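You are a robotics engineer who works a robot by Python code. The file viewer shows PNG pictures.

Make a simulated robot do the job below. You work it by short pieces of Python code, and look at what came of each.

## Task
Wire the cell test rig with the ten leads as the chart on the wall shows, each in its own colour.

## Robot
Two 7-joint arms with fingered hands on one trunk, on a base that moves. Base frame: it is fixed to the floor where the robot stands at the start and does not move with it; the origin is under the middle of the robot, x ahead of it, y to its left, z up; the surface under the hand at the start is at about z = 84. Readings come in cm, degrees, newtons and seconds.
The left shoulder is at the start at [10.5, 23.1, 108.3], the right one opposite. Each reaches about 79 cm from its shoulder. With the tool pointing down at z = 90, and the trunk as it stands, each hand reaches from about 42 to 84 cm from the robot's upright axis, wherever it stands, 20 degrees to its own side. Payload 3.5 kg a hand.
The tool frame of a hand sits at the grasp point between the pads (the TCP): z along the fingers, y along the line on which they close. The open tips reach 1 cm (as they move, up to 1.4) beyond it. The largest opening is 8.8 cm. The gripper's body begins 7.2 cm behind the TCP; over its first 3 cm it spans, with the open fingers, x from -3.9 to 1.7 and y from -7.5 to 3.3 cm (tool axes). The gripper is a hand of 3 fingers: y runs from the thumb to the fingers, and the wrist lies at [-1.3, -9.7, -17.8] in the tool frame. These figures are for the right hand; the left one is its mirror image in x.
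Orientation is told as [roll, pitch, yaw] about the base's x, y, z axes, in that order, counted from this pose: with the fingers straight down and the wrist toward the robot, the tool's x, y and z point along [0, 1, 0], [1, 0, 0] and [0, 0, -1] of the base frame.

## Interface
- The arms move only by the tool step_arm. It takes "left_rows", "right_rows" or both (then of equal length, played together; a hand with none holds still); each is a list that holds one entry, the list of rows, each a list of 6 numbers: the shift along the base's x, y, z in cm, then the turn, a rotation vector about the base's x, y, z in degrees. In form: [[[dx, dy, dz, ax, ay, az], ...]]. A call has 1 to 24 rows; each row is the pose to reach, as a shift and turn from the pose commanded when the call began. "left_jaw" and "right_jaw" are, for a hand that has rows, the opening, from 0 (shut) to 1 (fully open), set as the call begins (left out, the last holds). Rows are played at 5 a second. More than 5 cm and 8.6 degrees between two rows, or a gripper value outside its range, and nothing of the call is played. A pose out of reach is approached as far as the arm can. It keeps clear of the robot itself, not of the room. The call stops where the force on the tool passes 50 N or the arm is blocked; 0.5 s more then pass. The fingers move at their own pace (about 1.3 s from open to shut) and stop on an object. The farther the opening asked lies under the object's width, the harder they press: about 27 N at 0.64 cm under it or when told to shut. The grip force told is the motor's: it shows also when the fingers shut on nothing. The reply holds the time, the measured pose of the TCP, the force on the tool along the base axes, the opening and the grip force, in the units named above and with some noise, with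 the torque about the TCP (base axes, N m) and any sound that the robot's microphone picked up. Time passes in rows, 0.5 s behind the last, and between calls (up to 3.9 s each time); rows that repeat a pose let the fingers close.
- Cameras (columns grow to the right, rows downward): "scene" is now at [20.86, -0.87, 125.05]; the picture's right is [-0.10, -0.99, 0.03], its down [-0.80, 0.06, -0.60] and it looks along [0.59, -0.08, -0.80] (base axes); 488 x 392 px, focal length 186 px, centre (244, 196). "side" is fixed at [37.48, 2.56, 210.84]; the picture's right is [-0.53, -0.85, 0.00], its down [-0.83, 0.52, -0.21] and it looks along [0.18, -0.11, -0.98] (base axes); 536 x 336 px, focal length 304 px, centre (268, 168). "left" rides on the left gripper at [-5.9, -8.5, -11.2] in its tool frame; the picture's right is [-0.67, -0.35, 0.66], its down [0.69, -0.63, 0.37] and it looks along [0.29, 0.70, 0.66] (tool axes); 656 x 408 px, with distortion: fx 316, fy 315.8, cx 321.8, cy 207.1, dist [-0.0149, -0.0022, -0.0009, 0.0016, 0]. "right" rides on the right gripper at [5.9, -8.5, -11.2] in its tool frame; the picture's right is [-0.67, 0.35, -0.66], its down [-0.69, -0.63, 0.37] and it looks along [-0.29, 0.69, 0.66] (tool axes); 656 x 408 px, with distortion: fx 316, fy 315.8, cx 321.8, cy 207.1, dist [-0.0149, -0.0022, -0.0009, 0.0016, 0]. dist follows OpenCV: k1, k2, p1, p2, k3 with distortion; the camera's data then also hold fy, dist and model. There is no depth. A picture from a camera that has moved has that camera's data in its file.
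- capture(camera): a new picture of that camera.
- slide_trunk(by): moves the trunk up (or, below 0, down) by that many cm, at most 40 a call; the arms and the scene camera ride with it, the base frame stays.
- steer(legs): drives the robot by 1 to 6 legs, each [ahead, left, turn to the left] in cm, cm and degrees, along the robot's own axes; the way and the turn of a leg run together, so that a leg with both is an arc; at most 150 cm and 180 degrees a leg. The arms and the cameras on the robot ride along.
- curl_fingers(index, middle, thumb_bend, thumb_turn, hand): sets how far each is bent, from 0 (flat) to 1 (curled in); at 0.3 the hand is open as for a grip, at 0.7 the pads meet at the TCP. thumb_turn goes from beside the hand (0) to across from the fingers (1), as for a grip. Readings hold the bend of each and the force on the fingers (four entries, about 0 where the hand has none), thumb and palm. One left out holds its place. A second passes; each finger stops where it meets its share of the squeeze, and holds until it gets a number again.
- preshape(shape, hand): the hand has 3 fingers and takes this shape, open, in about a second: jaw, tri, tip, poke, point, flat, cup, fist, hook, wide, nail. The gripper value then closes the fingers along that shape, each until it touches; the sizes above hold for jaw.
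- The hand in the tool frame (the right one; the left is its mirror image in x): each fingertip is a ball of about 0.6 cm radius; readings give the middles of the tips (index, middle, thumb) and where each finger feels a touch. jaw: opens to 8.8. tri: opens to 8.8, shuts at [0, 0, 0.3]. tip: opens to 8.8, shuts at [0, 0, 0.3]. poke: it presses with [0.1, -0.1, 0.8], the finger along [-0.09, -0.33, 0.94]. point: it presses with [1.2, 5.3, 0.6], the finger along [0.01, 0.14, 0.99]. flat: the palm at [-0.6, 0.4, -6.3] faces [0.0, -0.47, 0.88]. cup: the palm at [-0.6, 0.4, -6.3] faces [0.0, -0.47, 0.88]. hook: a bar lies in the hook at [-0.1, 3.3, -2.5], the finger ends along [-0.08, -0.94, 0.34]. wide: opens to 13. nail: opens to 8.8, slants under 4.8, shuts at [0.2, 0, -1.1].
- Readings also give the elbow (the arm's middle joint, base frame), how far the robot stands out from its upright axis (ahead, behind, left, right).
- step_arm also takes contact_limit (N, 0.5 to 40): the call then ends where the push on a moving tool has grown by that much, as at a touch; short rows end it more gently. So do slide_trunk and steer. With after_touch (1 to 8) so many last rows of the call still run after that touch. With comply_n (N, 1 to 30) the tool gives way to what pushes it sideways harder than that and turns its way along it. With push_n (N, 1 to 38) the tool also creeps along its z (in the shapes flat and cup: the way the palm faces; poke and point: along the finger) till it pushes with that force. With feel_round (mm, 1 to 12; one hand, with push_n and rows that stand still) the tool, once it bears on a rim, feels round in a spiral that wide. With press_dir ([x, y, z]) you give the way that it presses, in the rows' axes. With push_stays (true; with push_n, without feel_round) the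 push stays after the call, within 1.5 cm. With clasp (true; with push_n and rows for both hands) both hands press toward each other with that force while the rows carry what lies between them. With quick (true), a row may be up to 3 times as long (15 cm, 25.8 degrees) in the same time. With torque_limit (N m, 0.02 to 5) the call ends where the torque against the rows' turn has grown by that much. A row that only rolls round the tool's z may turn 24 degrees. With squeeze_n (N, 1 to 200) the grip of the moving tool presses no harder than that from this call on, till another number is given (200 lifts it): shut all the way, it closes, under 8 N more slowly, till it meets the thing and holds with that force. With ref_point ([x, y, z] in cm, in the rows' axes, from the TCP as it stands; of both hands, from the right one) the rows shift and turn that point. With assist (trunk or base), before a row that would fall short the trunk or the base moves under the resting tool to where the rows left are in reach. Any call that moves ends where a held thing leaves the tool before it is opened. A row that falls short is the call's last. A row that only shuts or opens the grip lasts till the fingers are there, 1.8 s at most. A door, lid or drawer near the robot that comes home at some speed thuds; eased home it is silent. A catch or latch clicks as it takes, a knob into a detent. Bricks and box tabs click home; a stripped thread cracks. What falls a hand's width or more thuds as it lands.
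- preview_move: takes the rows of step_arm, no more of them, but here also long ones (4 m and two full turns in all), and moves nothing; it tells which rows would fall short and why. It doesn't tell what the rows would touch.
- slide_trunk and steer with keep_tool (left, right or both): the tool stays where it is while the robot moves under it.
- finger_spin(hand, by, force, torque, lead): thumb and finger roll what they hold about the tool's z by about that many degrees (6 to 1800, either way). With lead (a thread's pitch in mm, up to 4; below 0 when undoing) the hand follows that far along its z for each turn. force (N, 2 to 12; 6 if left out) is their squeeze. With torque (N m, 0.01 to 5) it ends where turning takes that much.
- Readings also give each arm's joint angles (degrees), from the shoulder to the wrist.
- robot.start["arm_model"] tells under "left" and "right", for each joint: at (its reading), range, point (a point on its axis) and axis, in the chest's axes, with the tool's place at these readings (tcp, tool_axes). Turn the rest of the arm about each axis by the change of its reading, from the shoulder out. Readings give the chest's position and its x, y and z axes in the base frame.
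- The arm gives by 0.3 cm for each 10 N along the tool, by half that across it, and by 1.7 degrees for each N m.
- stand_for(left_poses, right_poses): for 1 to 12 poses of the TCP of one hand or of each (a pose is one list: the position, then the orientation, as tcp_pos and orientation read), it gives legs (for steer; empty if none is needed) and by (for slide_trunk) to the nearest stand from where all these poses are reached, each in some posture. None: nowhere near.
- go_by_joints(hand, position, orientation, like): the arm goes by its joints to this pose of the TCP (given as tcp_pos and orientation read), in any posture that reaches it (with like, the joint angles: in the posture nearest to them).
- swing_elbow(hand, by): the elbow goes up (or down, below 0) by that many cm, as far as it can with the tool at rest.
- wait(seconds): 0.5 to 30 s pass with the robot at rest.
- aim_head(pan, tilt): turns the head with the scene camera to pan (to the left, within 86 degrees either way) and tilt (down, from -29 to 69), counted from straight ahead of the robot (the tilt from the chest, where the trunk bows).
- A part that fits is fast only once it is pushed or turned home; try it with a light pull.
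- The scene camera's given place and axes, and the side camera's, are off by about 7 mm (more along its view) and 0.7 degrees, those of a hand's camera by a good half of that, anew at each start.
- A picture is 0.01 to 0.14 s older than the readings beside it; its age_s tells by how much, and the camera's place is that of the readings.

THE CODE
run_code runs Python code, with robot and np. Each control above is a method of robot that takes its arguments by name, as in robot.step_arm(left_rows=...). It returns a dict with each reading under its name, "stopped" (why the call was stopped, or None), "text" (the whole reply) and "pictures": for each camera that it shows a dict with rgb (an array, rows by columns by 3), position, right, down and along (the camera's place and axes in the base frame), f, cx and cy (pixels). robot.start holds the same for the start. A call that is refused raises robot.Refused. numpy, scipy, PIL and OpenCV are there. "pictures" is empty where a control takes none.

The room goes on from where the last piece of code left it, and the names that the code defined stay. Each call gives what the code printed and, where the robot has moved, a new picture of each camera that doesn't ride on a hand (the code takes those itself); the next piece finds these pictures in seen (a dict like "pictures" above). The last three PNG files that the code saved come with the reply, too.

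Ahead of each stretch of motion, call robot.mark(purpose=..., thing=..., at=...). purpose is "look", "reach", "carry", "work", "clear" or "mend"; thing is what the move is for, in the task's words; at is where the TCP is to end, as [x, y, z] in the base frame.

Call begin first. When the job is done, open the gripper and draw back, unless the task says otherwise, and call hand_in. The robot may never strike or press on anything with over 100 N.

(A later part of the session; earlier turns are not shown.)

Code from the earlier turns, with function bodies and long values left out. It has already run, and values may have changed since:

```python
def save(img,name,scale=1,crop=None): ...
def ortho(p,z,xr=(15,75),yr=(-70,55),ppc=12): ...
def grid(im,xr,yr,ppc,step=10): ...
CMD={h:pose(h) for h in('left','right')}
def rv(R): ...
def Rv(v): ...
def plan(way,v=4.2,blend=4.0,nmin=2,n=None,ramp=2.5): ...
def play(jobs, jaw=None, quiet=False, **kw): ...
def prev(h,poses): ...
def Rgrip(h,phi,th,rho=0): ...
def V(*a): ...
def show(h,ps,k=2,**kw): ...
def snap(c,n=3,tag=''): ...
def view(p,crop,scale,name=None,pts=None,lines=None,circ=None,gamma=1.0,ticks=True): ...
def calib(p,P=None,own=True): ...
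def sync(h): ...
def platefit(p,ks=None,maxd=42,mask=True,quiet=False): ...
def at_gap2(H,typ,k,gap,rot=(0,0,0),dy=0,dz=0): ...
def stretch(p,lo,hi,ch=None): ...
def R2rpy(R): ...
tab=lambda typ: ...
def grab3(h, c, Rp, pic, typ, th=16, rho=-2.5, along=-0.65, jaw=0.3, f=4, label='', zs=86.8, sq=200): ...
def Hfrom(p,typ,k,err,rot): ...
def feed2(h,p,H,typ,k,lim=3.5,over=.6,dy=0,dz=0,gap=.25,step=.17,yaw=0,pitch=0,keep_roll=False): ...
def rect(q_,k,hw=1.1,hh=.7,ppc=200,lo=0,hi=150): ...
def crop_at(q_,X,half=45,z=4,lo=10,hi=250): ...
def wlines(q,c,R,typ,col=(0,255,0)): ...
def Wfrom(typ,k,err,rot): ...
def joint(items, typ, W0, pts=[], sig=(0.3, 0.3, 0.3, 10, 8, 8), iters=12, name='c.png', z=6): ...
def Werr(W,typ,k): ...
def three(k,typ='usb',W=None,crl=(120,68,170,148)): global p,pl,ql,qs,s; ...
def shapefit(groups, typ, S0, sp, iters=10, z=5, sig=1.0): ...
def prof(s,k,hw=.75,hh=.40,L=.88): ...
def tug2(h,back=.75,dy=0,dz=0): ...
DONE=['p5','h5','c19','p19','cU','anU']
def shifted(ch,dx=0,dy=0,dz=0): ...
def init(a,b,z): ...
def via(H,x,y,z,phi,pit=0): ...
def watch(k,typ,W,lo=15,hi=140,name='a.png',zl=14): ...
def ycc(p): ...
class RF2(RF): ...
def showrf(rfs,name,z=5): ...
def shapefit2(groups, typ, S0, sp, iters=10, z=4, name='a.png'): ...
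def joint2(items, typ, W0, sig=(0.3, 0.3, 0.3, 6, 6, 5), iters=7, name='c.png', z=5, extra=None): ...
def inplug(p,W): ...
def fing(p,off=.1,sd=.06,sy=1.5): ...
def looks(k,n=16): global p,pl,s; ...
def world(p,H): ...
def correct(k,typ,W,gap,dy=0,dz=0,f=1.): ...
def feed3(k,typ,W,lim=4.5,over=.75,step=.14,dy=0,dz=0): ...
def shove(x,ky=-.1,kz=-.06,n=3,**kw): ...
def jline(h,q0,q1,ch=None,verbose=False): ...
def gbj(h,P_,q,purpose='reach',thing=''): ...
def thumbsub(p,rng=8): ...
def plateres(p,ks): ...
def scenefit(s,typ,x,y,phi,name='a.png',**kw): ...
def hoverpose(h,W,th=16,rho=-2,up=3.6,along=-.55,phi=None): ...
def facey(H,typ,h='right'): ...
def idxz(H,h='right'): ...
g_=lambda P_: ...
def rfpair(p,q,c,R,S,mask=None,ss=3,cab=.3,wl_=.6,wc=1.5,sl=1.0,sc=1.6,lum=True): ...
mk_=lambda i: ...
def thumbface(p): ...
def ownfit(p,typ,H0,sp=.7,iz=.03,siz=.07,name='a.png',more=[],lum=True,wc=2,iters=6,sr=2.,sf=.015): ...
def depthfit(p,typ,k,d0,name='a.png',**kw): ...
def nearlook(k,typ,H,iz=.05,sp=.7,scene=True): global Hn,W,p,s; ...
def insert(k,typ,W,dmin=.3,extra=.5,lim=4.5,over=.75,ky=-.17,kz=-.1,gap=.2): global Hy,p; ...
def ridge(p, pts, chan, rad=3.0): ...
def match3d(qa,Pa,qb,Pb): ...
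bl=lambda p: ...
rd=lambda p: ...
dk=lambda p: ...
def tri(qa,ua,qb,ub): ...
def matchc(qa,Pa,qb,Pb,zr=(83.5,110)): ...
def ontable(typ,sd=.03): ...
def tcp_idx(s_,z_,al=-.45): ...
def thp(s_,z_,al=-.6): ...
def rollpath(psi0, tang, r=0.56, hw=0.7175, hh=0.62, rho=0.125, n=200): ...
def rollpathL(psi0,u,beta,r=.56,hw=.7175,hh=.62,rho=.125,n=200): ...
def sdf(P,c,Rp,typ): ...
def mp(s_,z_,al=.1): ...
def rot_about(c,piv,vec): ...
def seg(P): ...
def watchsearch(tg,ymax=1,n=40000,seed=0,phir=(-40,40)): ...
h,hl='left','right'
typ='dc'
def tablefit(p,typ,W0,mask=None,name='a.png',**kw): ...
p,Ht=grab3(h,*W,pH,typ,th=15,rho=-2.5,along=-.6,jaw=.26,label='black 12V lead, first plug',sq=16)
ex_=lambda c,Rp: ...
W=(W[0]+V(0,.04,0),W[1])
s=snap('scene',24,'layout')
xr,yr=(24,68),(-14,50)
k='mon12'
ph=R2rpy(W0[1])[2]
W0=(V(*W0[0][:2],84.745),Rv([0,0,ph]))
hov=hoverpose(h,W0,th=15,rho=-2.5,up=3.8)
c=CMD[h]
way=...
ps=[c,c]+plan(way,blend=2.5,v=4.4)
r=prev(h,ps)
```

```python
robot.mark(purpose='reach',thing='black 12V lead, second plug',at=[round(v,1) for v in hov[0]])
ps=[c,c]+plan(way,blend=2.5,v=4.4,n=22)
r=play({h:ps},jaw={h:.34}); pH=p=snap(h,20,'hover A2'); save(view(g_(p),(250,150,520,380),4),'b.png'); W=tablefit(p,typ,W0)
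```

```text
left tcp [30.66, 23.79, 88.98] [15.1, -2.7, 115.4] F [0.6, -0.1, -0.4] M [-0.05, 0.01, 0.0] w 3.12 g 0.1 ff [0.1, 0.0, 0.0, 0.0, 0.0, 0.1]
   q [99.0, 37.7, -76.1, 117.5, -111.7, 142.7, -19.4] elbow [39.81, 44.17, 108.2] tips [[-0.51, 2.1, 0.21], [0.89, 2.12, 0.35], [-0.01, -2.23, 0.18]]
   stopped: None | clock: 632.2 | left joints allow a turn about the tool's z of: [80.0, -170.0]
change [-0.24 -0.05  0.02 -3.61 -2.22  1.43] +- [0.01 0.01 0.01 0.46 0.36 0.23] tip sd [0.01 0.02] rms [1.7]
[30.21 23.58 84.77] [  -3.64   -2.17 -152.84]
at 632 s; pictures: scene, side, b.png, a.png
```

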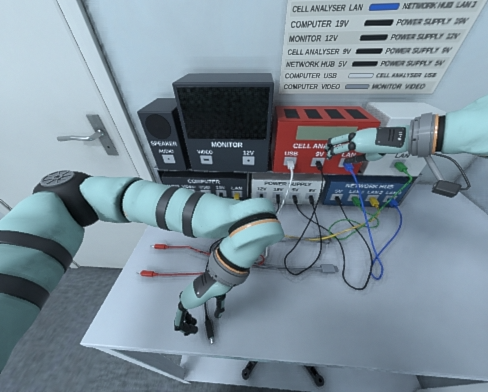

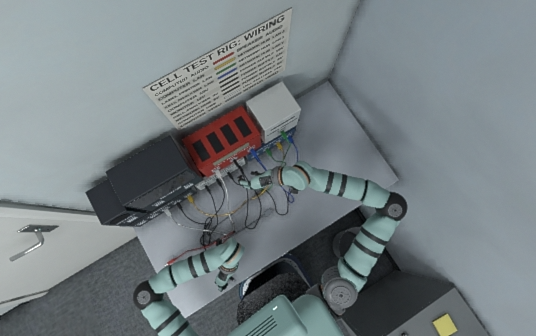

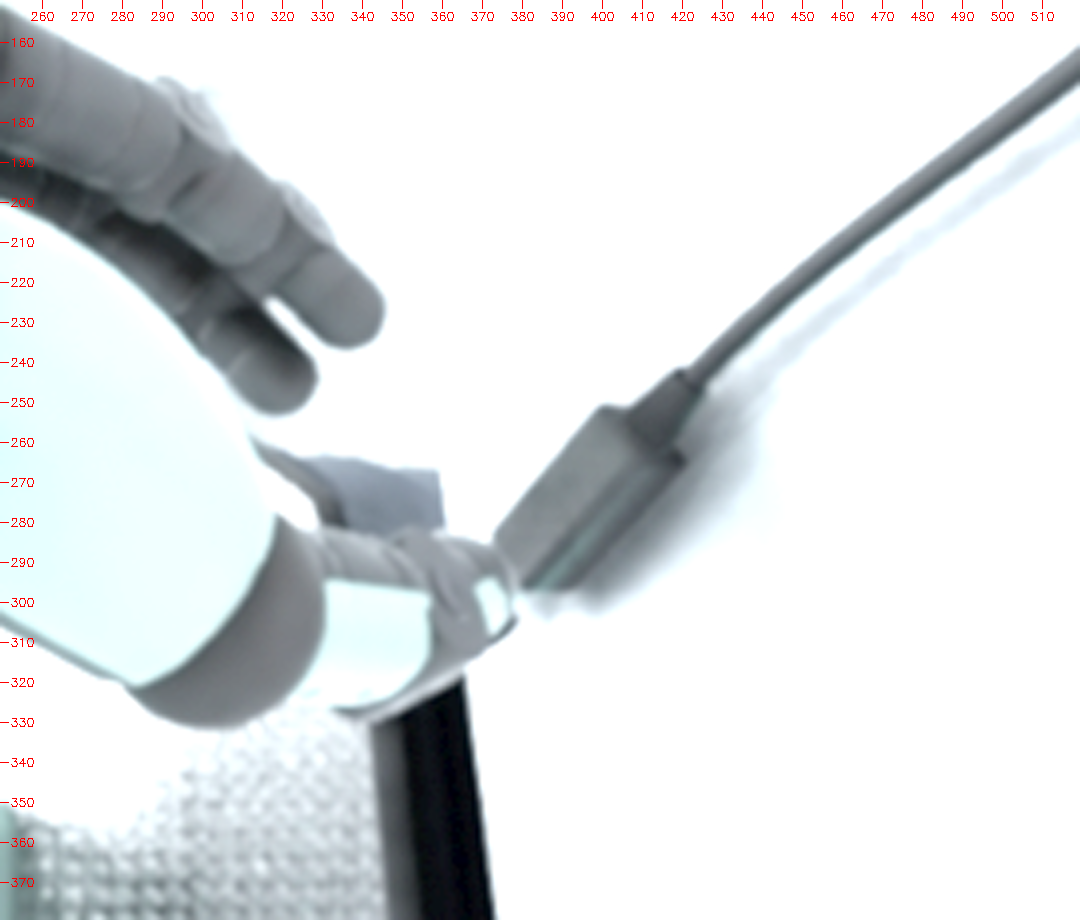

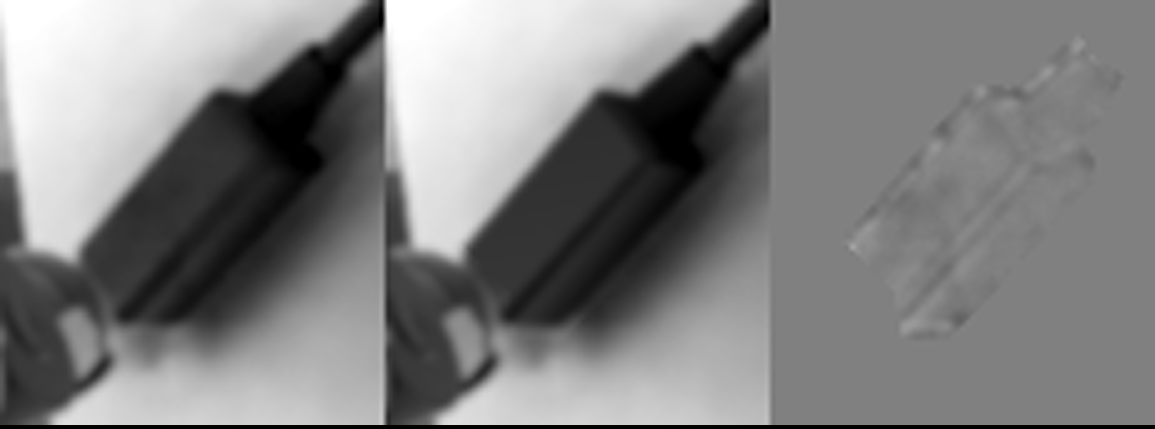

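```python
W=(V(W[0][0],W[0][1],84.745),Rv([0,0,R2rpy(W[1])[2]-1]))
p,Ht=grab3(h,*W,pH,typ,th=15,rho=-1.5,along=-.6,jaw=.26,label='black 12V lead, second plug',sq=16)
if p is not None:
    H0_=(Ht[0]+V(-.1,thumbface(p)[0]-facey(Ht,typ,h),.03),Ht[1]); W,Hy=ownfit(p,typ,H0_,iz=.04,sr=1.2)
    sync(h); c=CMD[h]; e=at_gap2(Hy,typ,k,.55)
    way=[c,(c[0]+V(0,0,3),c[1]),via(Hy,34,19,93,-115),via(Hy,41,16,97.5,-60),via(Hy,51,16.5,101,-8),via(Hy,59,17.7,100.8,0),e]
    ps=plan(way,blend=2.5,v=4.4); show(h,ps,k=3); r=prev(h,ps)
```

```text
left tcp [30.66, 23.84, 85.14] [15.2, -1.7, 115.5] F [-0.1, -0.4, 1.0] M [-0.04, -0.03, 0.01] w 2.29 g 0.0 ff [0.1, 0.1, 0.0, 0.0, 1.2, 0.1]
   q [95.0, 37.1, -79.1, 117.2, -114.9, 138.1, -17.9] elbow [40.39, 44.6, 105.69] tips [[-0.42, 1.85, 0.38], [0.89, 1.76, 0.35], [-0.01, -1.82, 0.3]]
   stopped: stopped in row 9 (left hand): the force on the tool changed by as much as was asked; the commanded pose now lies on the row's line, as far along as the tool got | clock: 634.7 | left joints allow a turn about the tool's z of: [80.0, -170.0] | stopped in row 9 (left hand): the force on the tool changed by as much as was asked; the commanded pose now lies on the row's line, as far along as the tool got
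tips z [84.72 85.09 84.79]
left tcp [30.67, 23.88, 85.0] [15.1, -1.9, 115.9] F [0.4, -0.1, 2.0] M [0.03, -0.03, 0.03] w 0.75 g 16.1 ff [12.6, 5.8, 0.0, 0.1, 16.1, 0.1]
   q [94.7, 37.2, -79.0, 117.2, -114.8, 138.1, -17.6] elbow [39.91, 44.82, 105.5] tips [[-0.38, 0.97, 0.28], [0.82, 0.84, 0.27], [-0.02, -0.94, 0.19]]
   stopped: None | clock: 636.5 | left joints allow a turn about the tool's z of: [80.0, -170.0]
tips z [84.66 84.98 84.78] [[-0.52, 0.63, 0.43], [0.84, 0.68, 0.32], [-0.02, -0.58, 0.17]]
no plates
tips in plug [[-0.85, -1.05, -0.08], [0.31, -0.91, 0.24], [-0.52, 0.86, 0.04]]
change [ 0.19  0.02 -0.07 -0.29  0.03  1.46] +- [0.02 0.01 0.02 1.03 0.38 0.49] tip sd [0.03 0.02] rms [2.9]
tips in plug [[-0.97, -0.97, 0.03], [0.19, -0.87, 0.35], [-0.59, 0.93, 0.16]]
thumb dx -0.02 score 0.94 face -0.561 want -0.558 idx z -0.049 rpy [  -0.29    0.03 -152.38]
[30.9 23.6 88.3] [117.  40. -97. 116. -87. 114. -13.] 0.0 el [ 39.  43. 117.] wr [ 39.  16. 105.]
[33.3 20.8 91.9] [116.  43. -92. 108. -76. 112.   3.] 0.0 el [ 39.  45. 117.] wr [ 43.  17. 109.]
[36.  18.8 94.6] [111.  48. -84. 104. -69. 105.  24.] 0.0 el [ 38.  47. 115.] wr [ 47.  20. 112.]
[38.9 17.4 96.6] [107.  52. -77. 103. -66.  93.  50.] 0.0 el [ 38.  50. 114.] wr [ 48.  23. 114.]
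[42.5 16.6 98.5] [105.  56. -72. 104. -68.  80.  76.] 0.0 el [ 37.  52. 114.] wr [ 48.  26. 116.]
[ 47.2  16.6 100.2] [106.  58. -72. 104. -73.  68. 103.] 0.0 el [ 36.  53. 115.] wr [ 49.  27. 117.]
[ 54.8  17.2 101.3] [110.  56. -76.  94. -80.  63. 121.] 0.0 el [ 36.  51. 116.] wr [ 52.  28. 118.]
[ 62.7  17.7 100.9] [109.  47. -76.  71. -79.  69. 108.] 0.0 el [ 39.  47. 115.] wr [ 60.  28. 118.]
23 rows; max step 4.43 8.39 8.39
every row is in reach
left fingertips at the last pose, as now bent (base frame): [[62.4, 16.8, 100.5], [63.7, 16.8, 100.8], [62.8, 18.7, 100.6]]
at 637 s; pictures: scene, side, a.png
```

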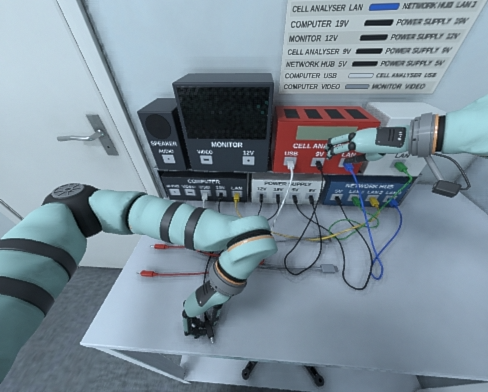

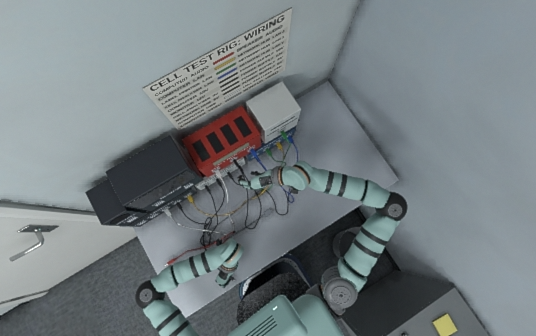

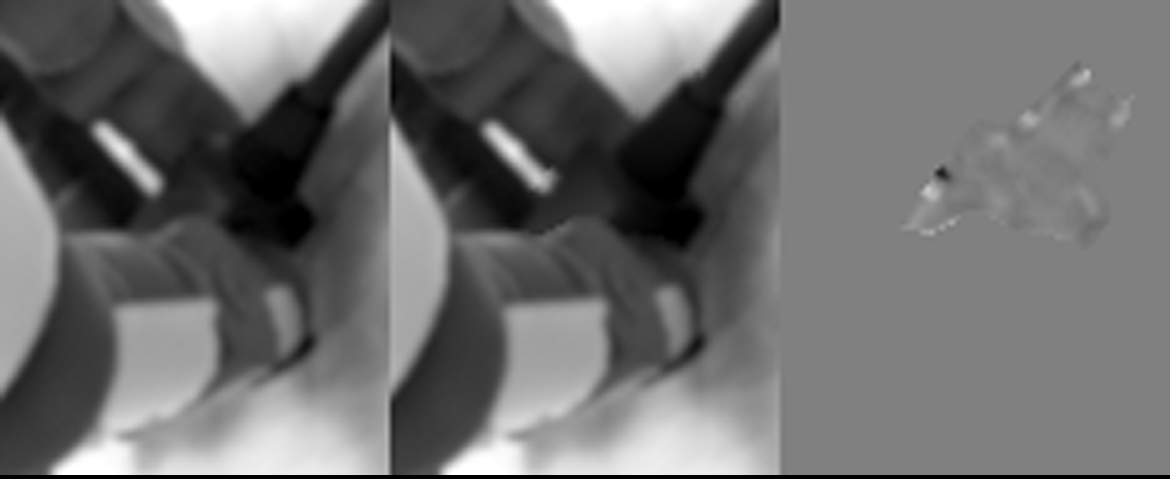

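```python
robot.mark(purpose='carry',thing='black 12V lead to MONITOR 12V',at=[round(v,1) for v in e[0]])
r=play({h:ps}); nearlook(k,typ,Hy,iz=.0)
```

```text
left tcp [62.73, 17.75, 100.82] [14.8, -1.1, -91.4] F [0.1, 0.0, 0.6] M [0.0, -0.01, 0.01] w 0.58 g 11.5 ff [7.7, 5.0, 0.0, 0.1, 12.7, 0.1]
   q [87.8, 29.3, -25.6, 71.4, -136.5, 107.7, 98.8] elbow [39.91, 43.07, 103.19] tips [[-0.55, 0.91, 0.29], [0.82, 0.84, 0.27], [-0.11, -1.0, 0.33]]
   stopped: None | clock: 641.6 | left joints allow a turn about the tool's z of: [50.0, -50.0]
true-reading [-0.11 -0.1   0.07] rot [ 0.03 -0.1   0.12] {'mon12': (3, 0.06), 'an9': (16, 0.51), 'anL': (17, 0.43), 'cA': (1, 0.82), 'cL': (20, 0.34), 'p12': (16, 0.2), 'p19': (15, 0.26), 'p5': (17, 0.2), 'p9': (14, 0.2)}
rigid (array([-0.59, -0.01, -0.02]), array([0.48, 0.17, 0.24]))
change [ 0.01  0.   -0.05 -0.14 -0.34 -2.6 ] +- [0.01 0.01 0.01 0.88 0.33 0.39] tip sd [0.02 0.02] rms [7.5]
tips in plug [[-1.1, -0.96, 0.03], [0.22, -0.86, 0.4], [-0.69, 0.95, 0.06]]
thumb dx -0.02 score 0.89 face -0.598 want -0.568 idx z 0.005 rpy [ 0.34 -0.15 -2.36]
(array([-0.59, -0.11, -0.06]), array([ 0.34, -0.16, -2.36]))
at 644 s; pictures: scene, side, a.png, b.png
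```

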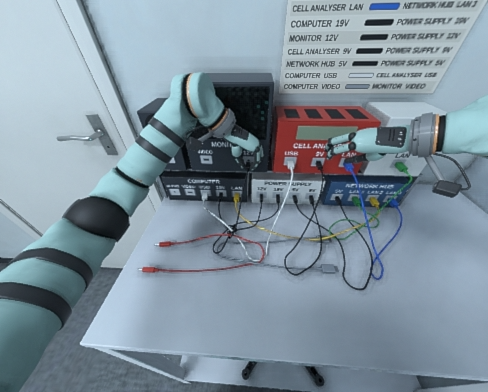

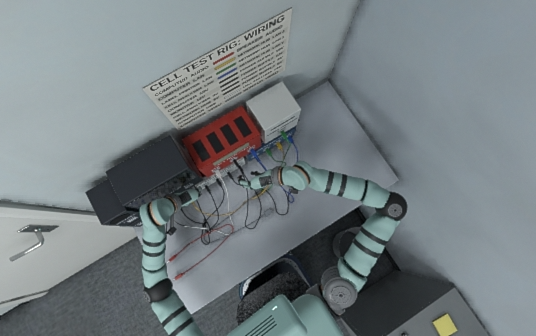

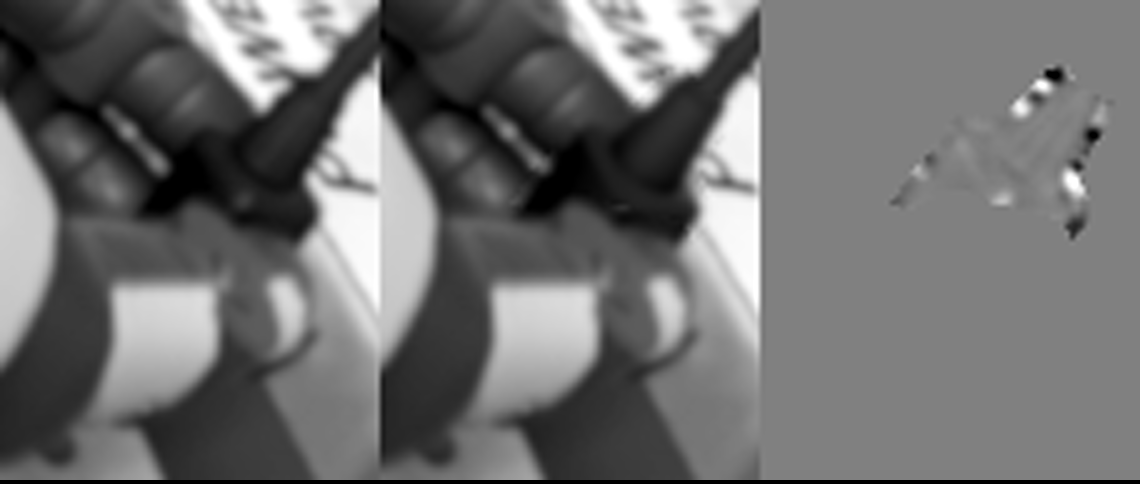

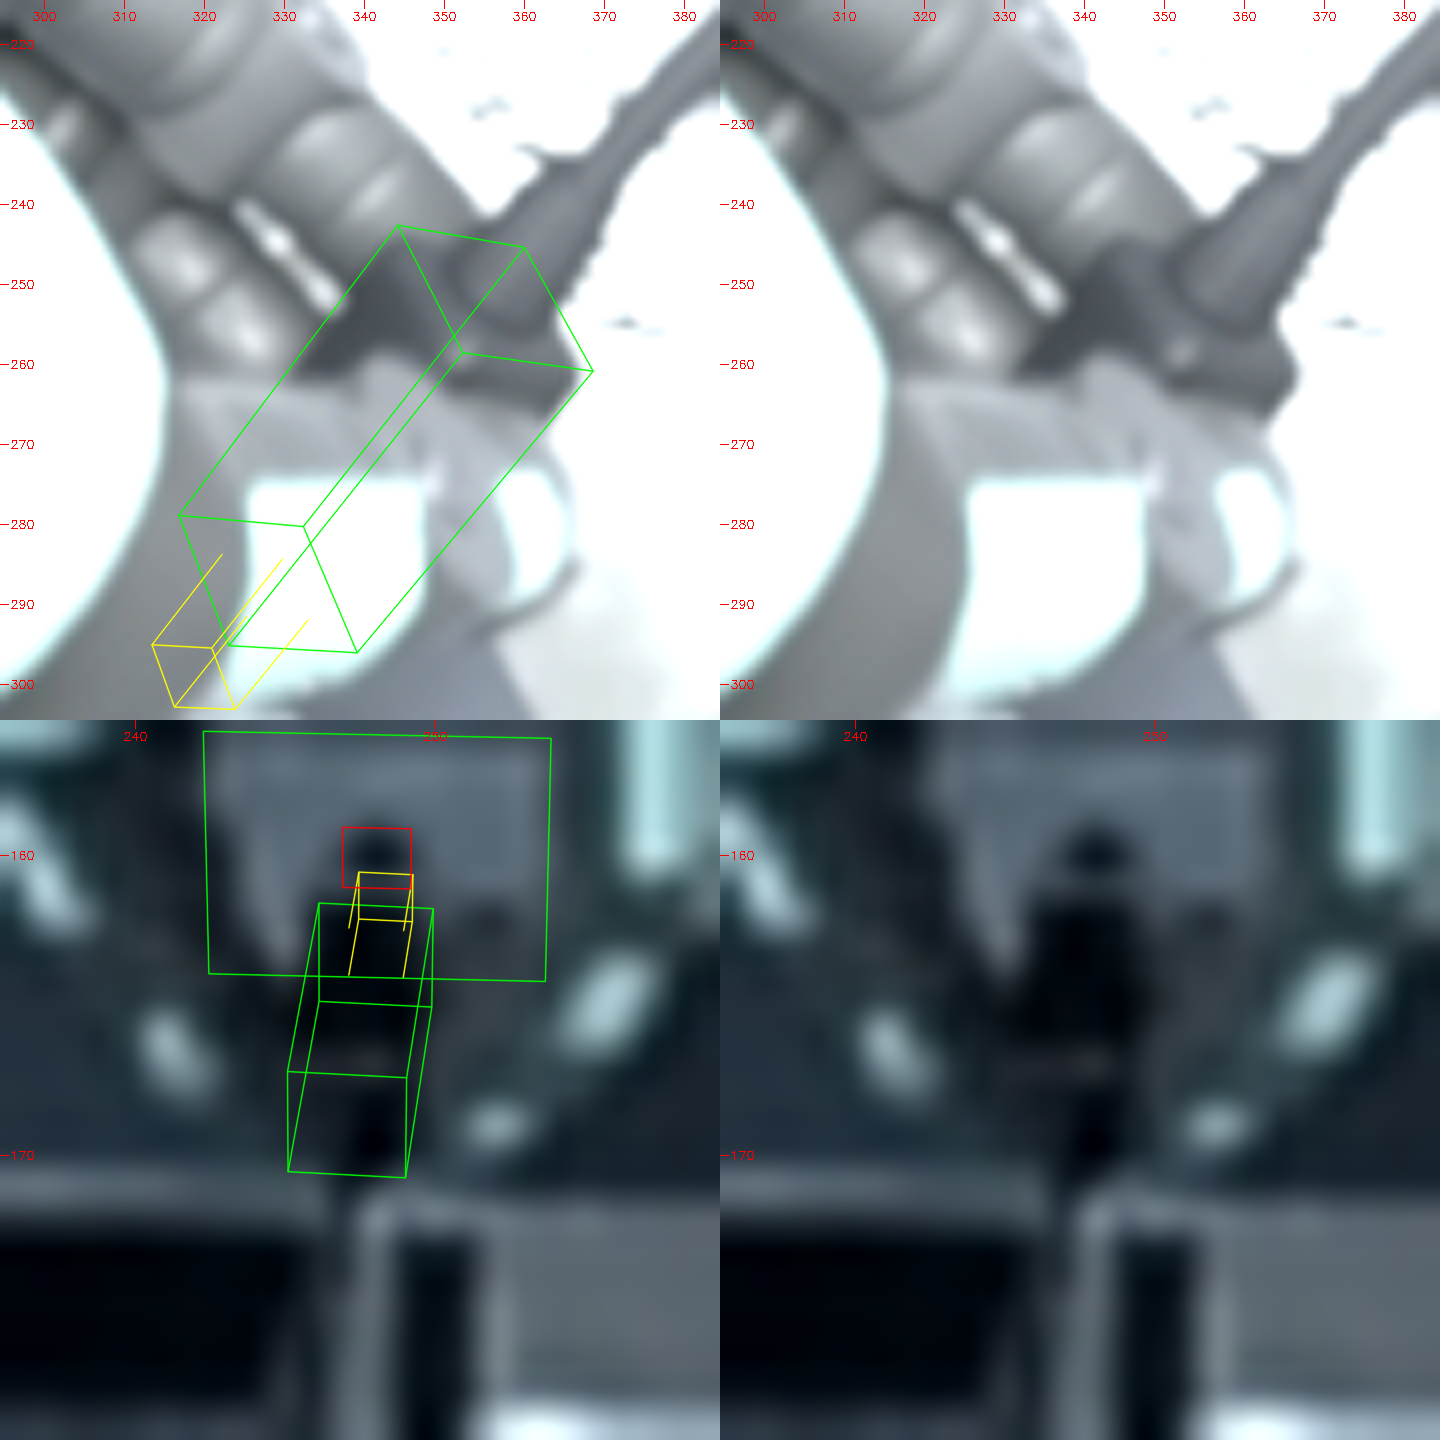

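```python
Wr=world(p,Hy); Wm=((W[0]+Wr[0])/2,Rv(rv(W[1]@Wr[1].T)/2)@Wr[1])
pl=snap(hl,30,'watch '+k); platefit(pl,maxd=60); watch(k,typ,Wm,lo=10,hi=170)
```

```text
true-reading [ 0.03  0.04 -0.1 ] rot [-0.02 -0.06 -0.08] {'spk': (20, 0.26), 'monV': (17, 0.39), 'mon12': (19, 0.34), 'anU': (17, 0.33), 'an9': (17, 0.27), 'prL': (1, 1.05), 'cV': (18, 0.23), 'cU': (18, 0.36), 'c19': (16, 0.31), 'cL': (17, 0.39), 'p12': (18, 0.18), 'p19': (17, 0.18), 'p5': (18, 0.19), 'p9': (17, 0.14), 'h2': (1, 1.33)}
(array([-0.59, -0.06, -0.04]), array([ 0.41,  0.01, -1.06]))
at 644 s; pictures: a.png
```

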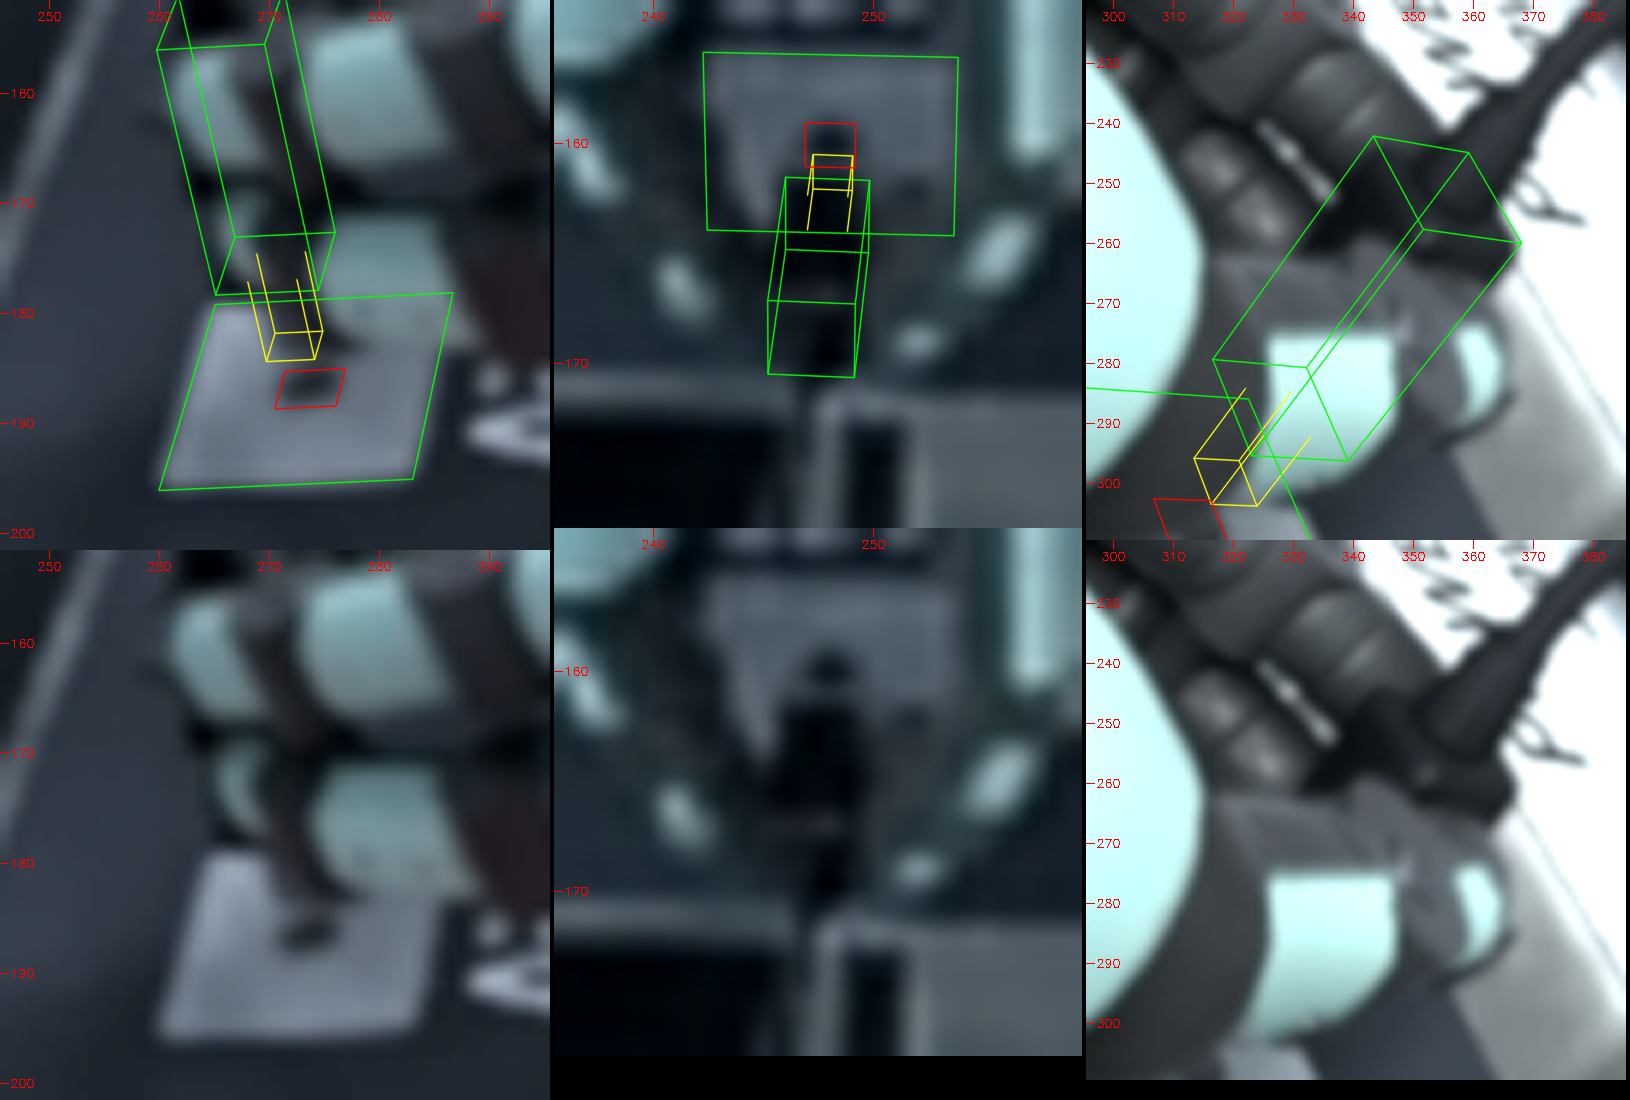

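```python
r=insert(k,typ,Wm,dmin=.15,extra=.9,over=.6,gap=.25)
if r and 'heard' in r['text']: r=tug2(h,1.05,-.17,.15)
save(view(g_(p),(280,215,400,335),7),'a.png')
```

```text
tips in plug [[-1.11, -0.94, 0.0], [0.21, -0.87, 0.38], [-0.66, 0.97, 0.03]]
before feed [-0.21 -0.04 -0.03] [-0.02  0.14 -0.12] [-0.59  0.    0.89]
left tcp [63.48, 17.71, 101.03] [14.9, -1.5, -90.7] F [-3.2, -1.3, 0.0] M [0.01, 0.01, -0.05] w 0.59 g 16.0 ff [9.2, 6.5, 0.0, 0.1, 15.1, 0.0]
   q [88.5, 28.8, -25.5, 69.0, -136.4, 106.6, 98.6] elbow [40.1, 42.44, 103.52] tips [[-0.55, 0.91, 0.29], [0.89, 1.03, 0.37], [-0.07, -0.98, 0.21]]
   stopped: stopped in row 5 (left hand): the force on the tool changed by as much as was asked; the commanded pose now lies on the row's line, as far along as the tool got | clock: 647.0 | left joints allow a turn about the tool's z of: [40.0, -50.0] | stopped in row 5 (left hand): the force on the tool changed by as much as was asked; the commanded pose now lies on the row's line, as far along as the tool got
depth 0.17 moved [ 0.38 -0.03  0.1 ] F [-3.2, -1.3, 0.0] []
seen [ 0.16 -0.04 -0.03] [-0.52 -0.05  0.89]
left tcp [64.43, 17.75, 101.07] [14.5, -1.6, -90.9] F [-15.9, -3.1, 0.9] M [-0.04, 0.08, -0.11] w 0.55 g 27.3 ff [17.6, 10.9, 0.0, 0.1, 26.1, 0.0]
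   q [90.3, 27.9, -25.9, 63.2, -135.4, 105.8, 95.3] elbow [40.53, 41.78, 104.01] tips [[-0.55, 0.97, 0.32], [0.98, 0.91, 0.36], [-0.29, -0.65, 0.21]]
   stopped: None | clock: 648.0 | left joints allow a turn about the tool's z of: [30.0, -50.0] | heard: snap
moved [0.95 0.04 0.04] F [-15.9, -3.1, 0.9] ['heard: snap']
seen (array([1.13, 0.  , 0.08]), array([-0.03,  0.28, -0.61]))
pull [3.9, -1.8, 1.5] moved -0.06 []
at 650 s; pictures: scene, side, a.png
```

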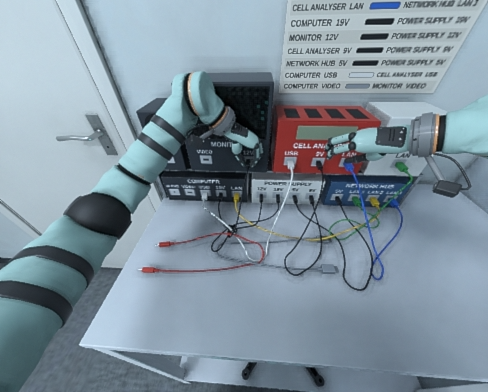

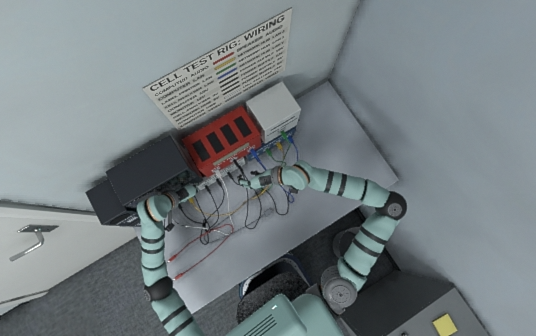

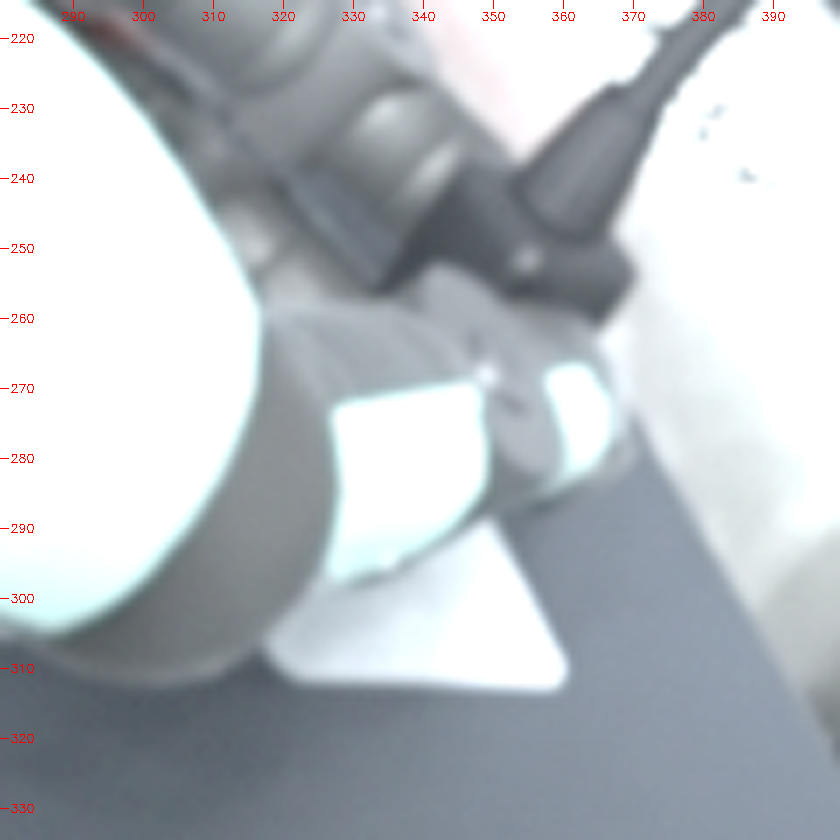

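```python
DONE.append(k)
s=snap('scene',40,'layout'); platefit(s,maxd=90,mask=False,quiet=True)
xr,yr=(34,68),(-16,50); save(grid(ortho(calib(stretch(s,10,190)) if False else calib(s),84.5,xr,yr,28),xr,yr,28,5),'a.png')
pL=snap('left',24,'layout'); platefit(pL,quiet=True); pR=snap('right',24,'layout'); platefit(pR,maxd=60,quiet=True)
save(view(stretch(pL,10,220),(300,0,656,300),4.5),'b.png'); save(view(stretch(pR,10,220),(0,0,260,300),4.5),'c.png')
```

```text
at 650 s; pictures: a.png, b.png, c.png
```

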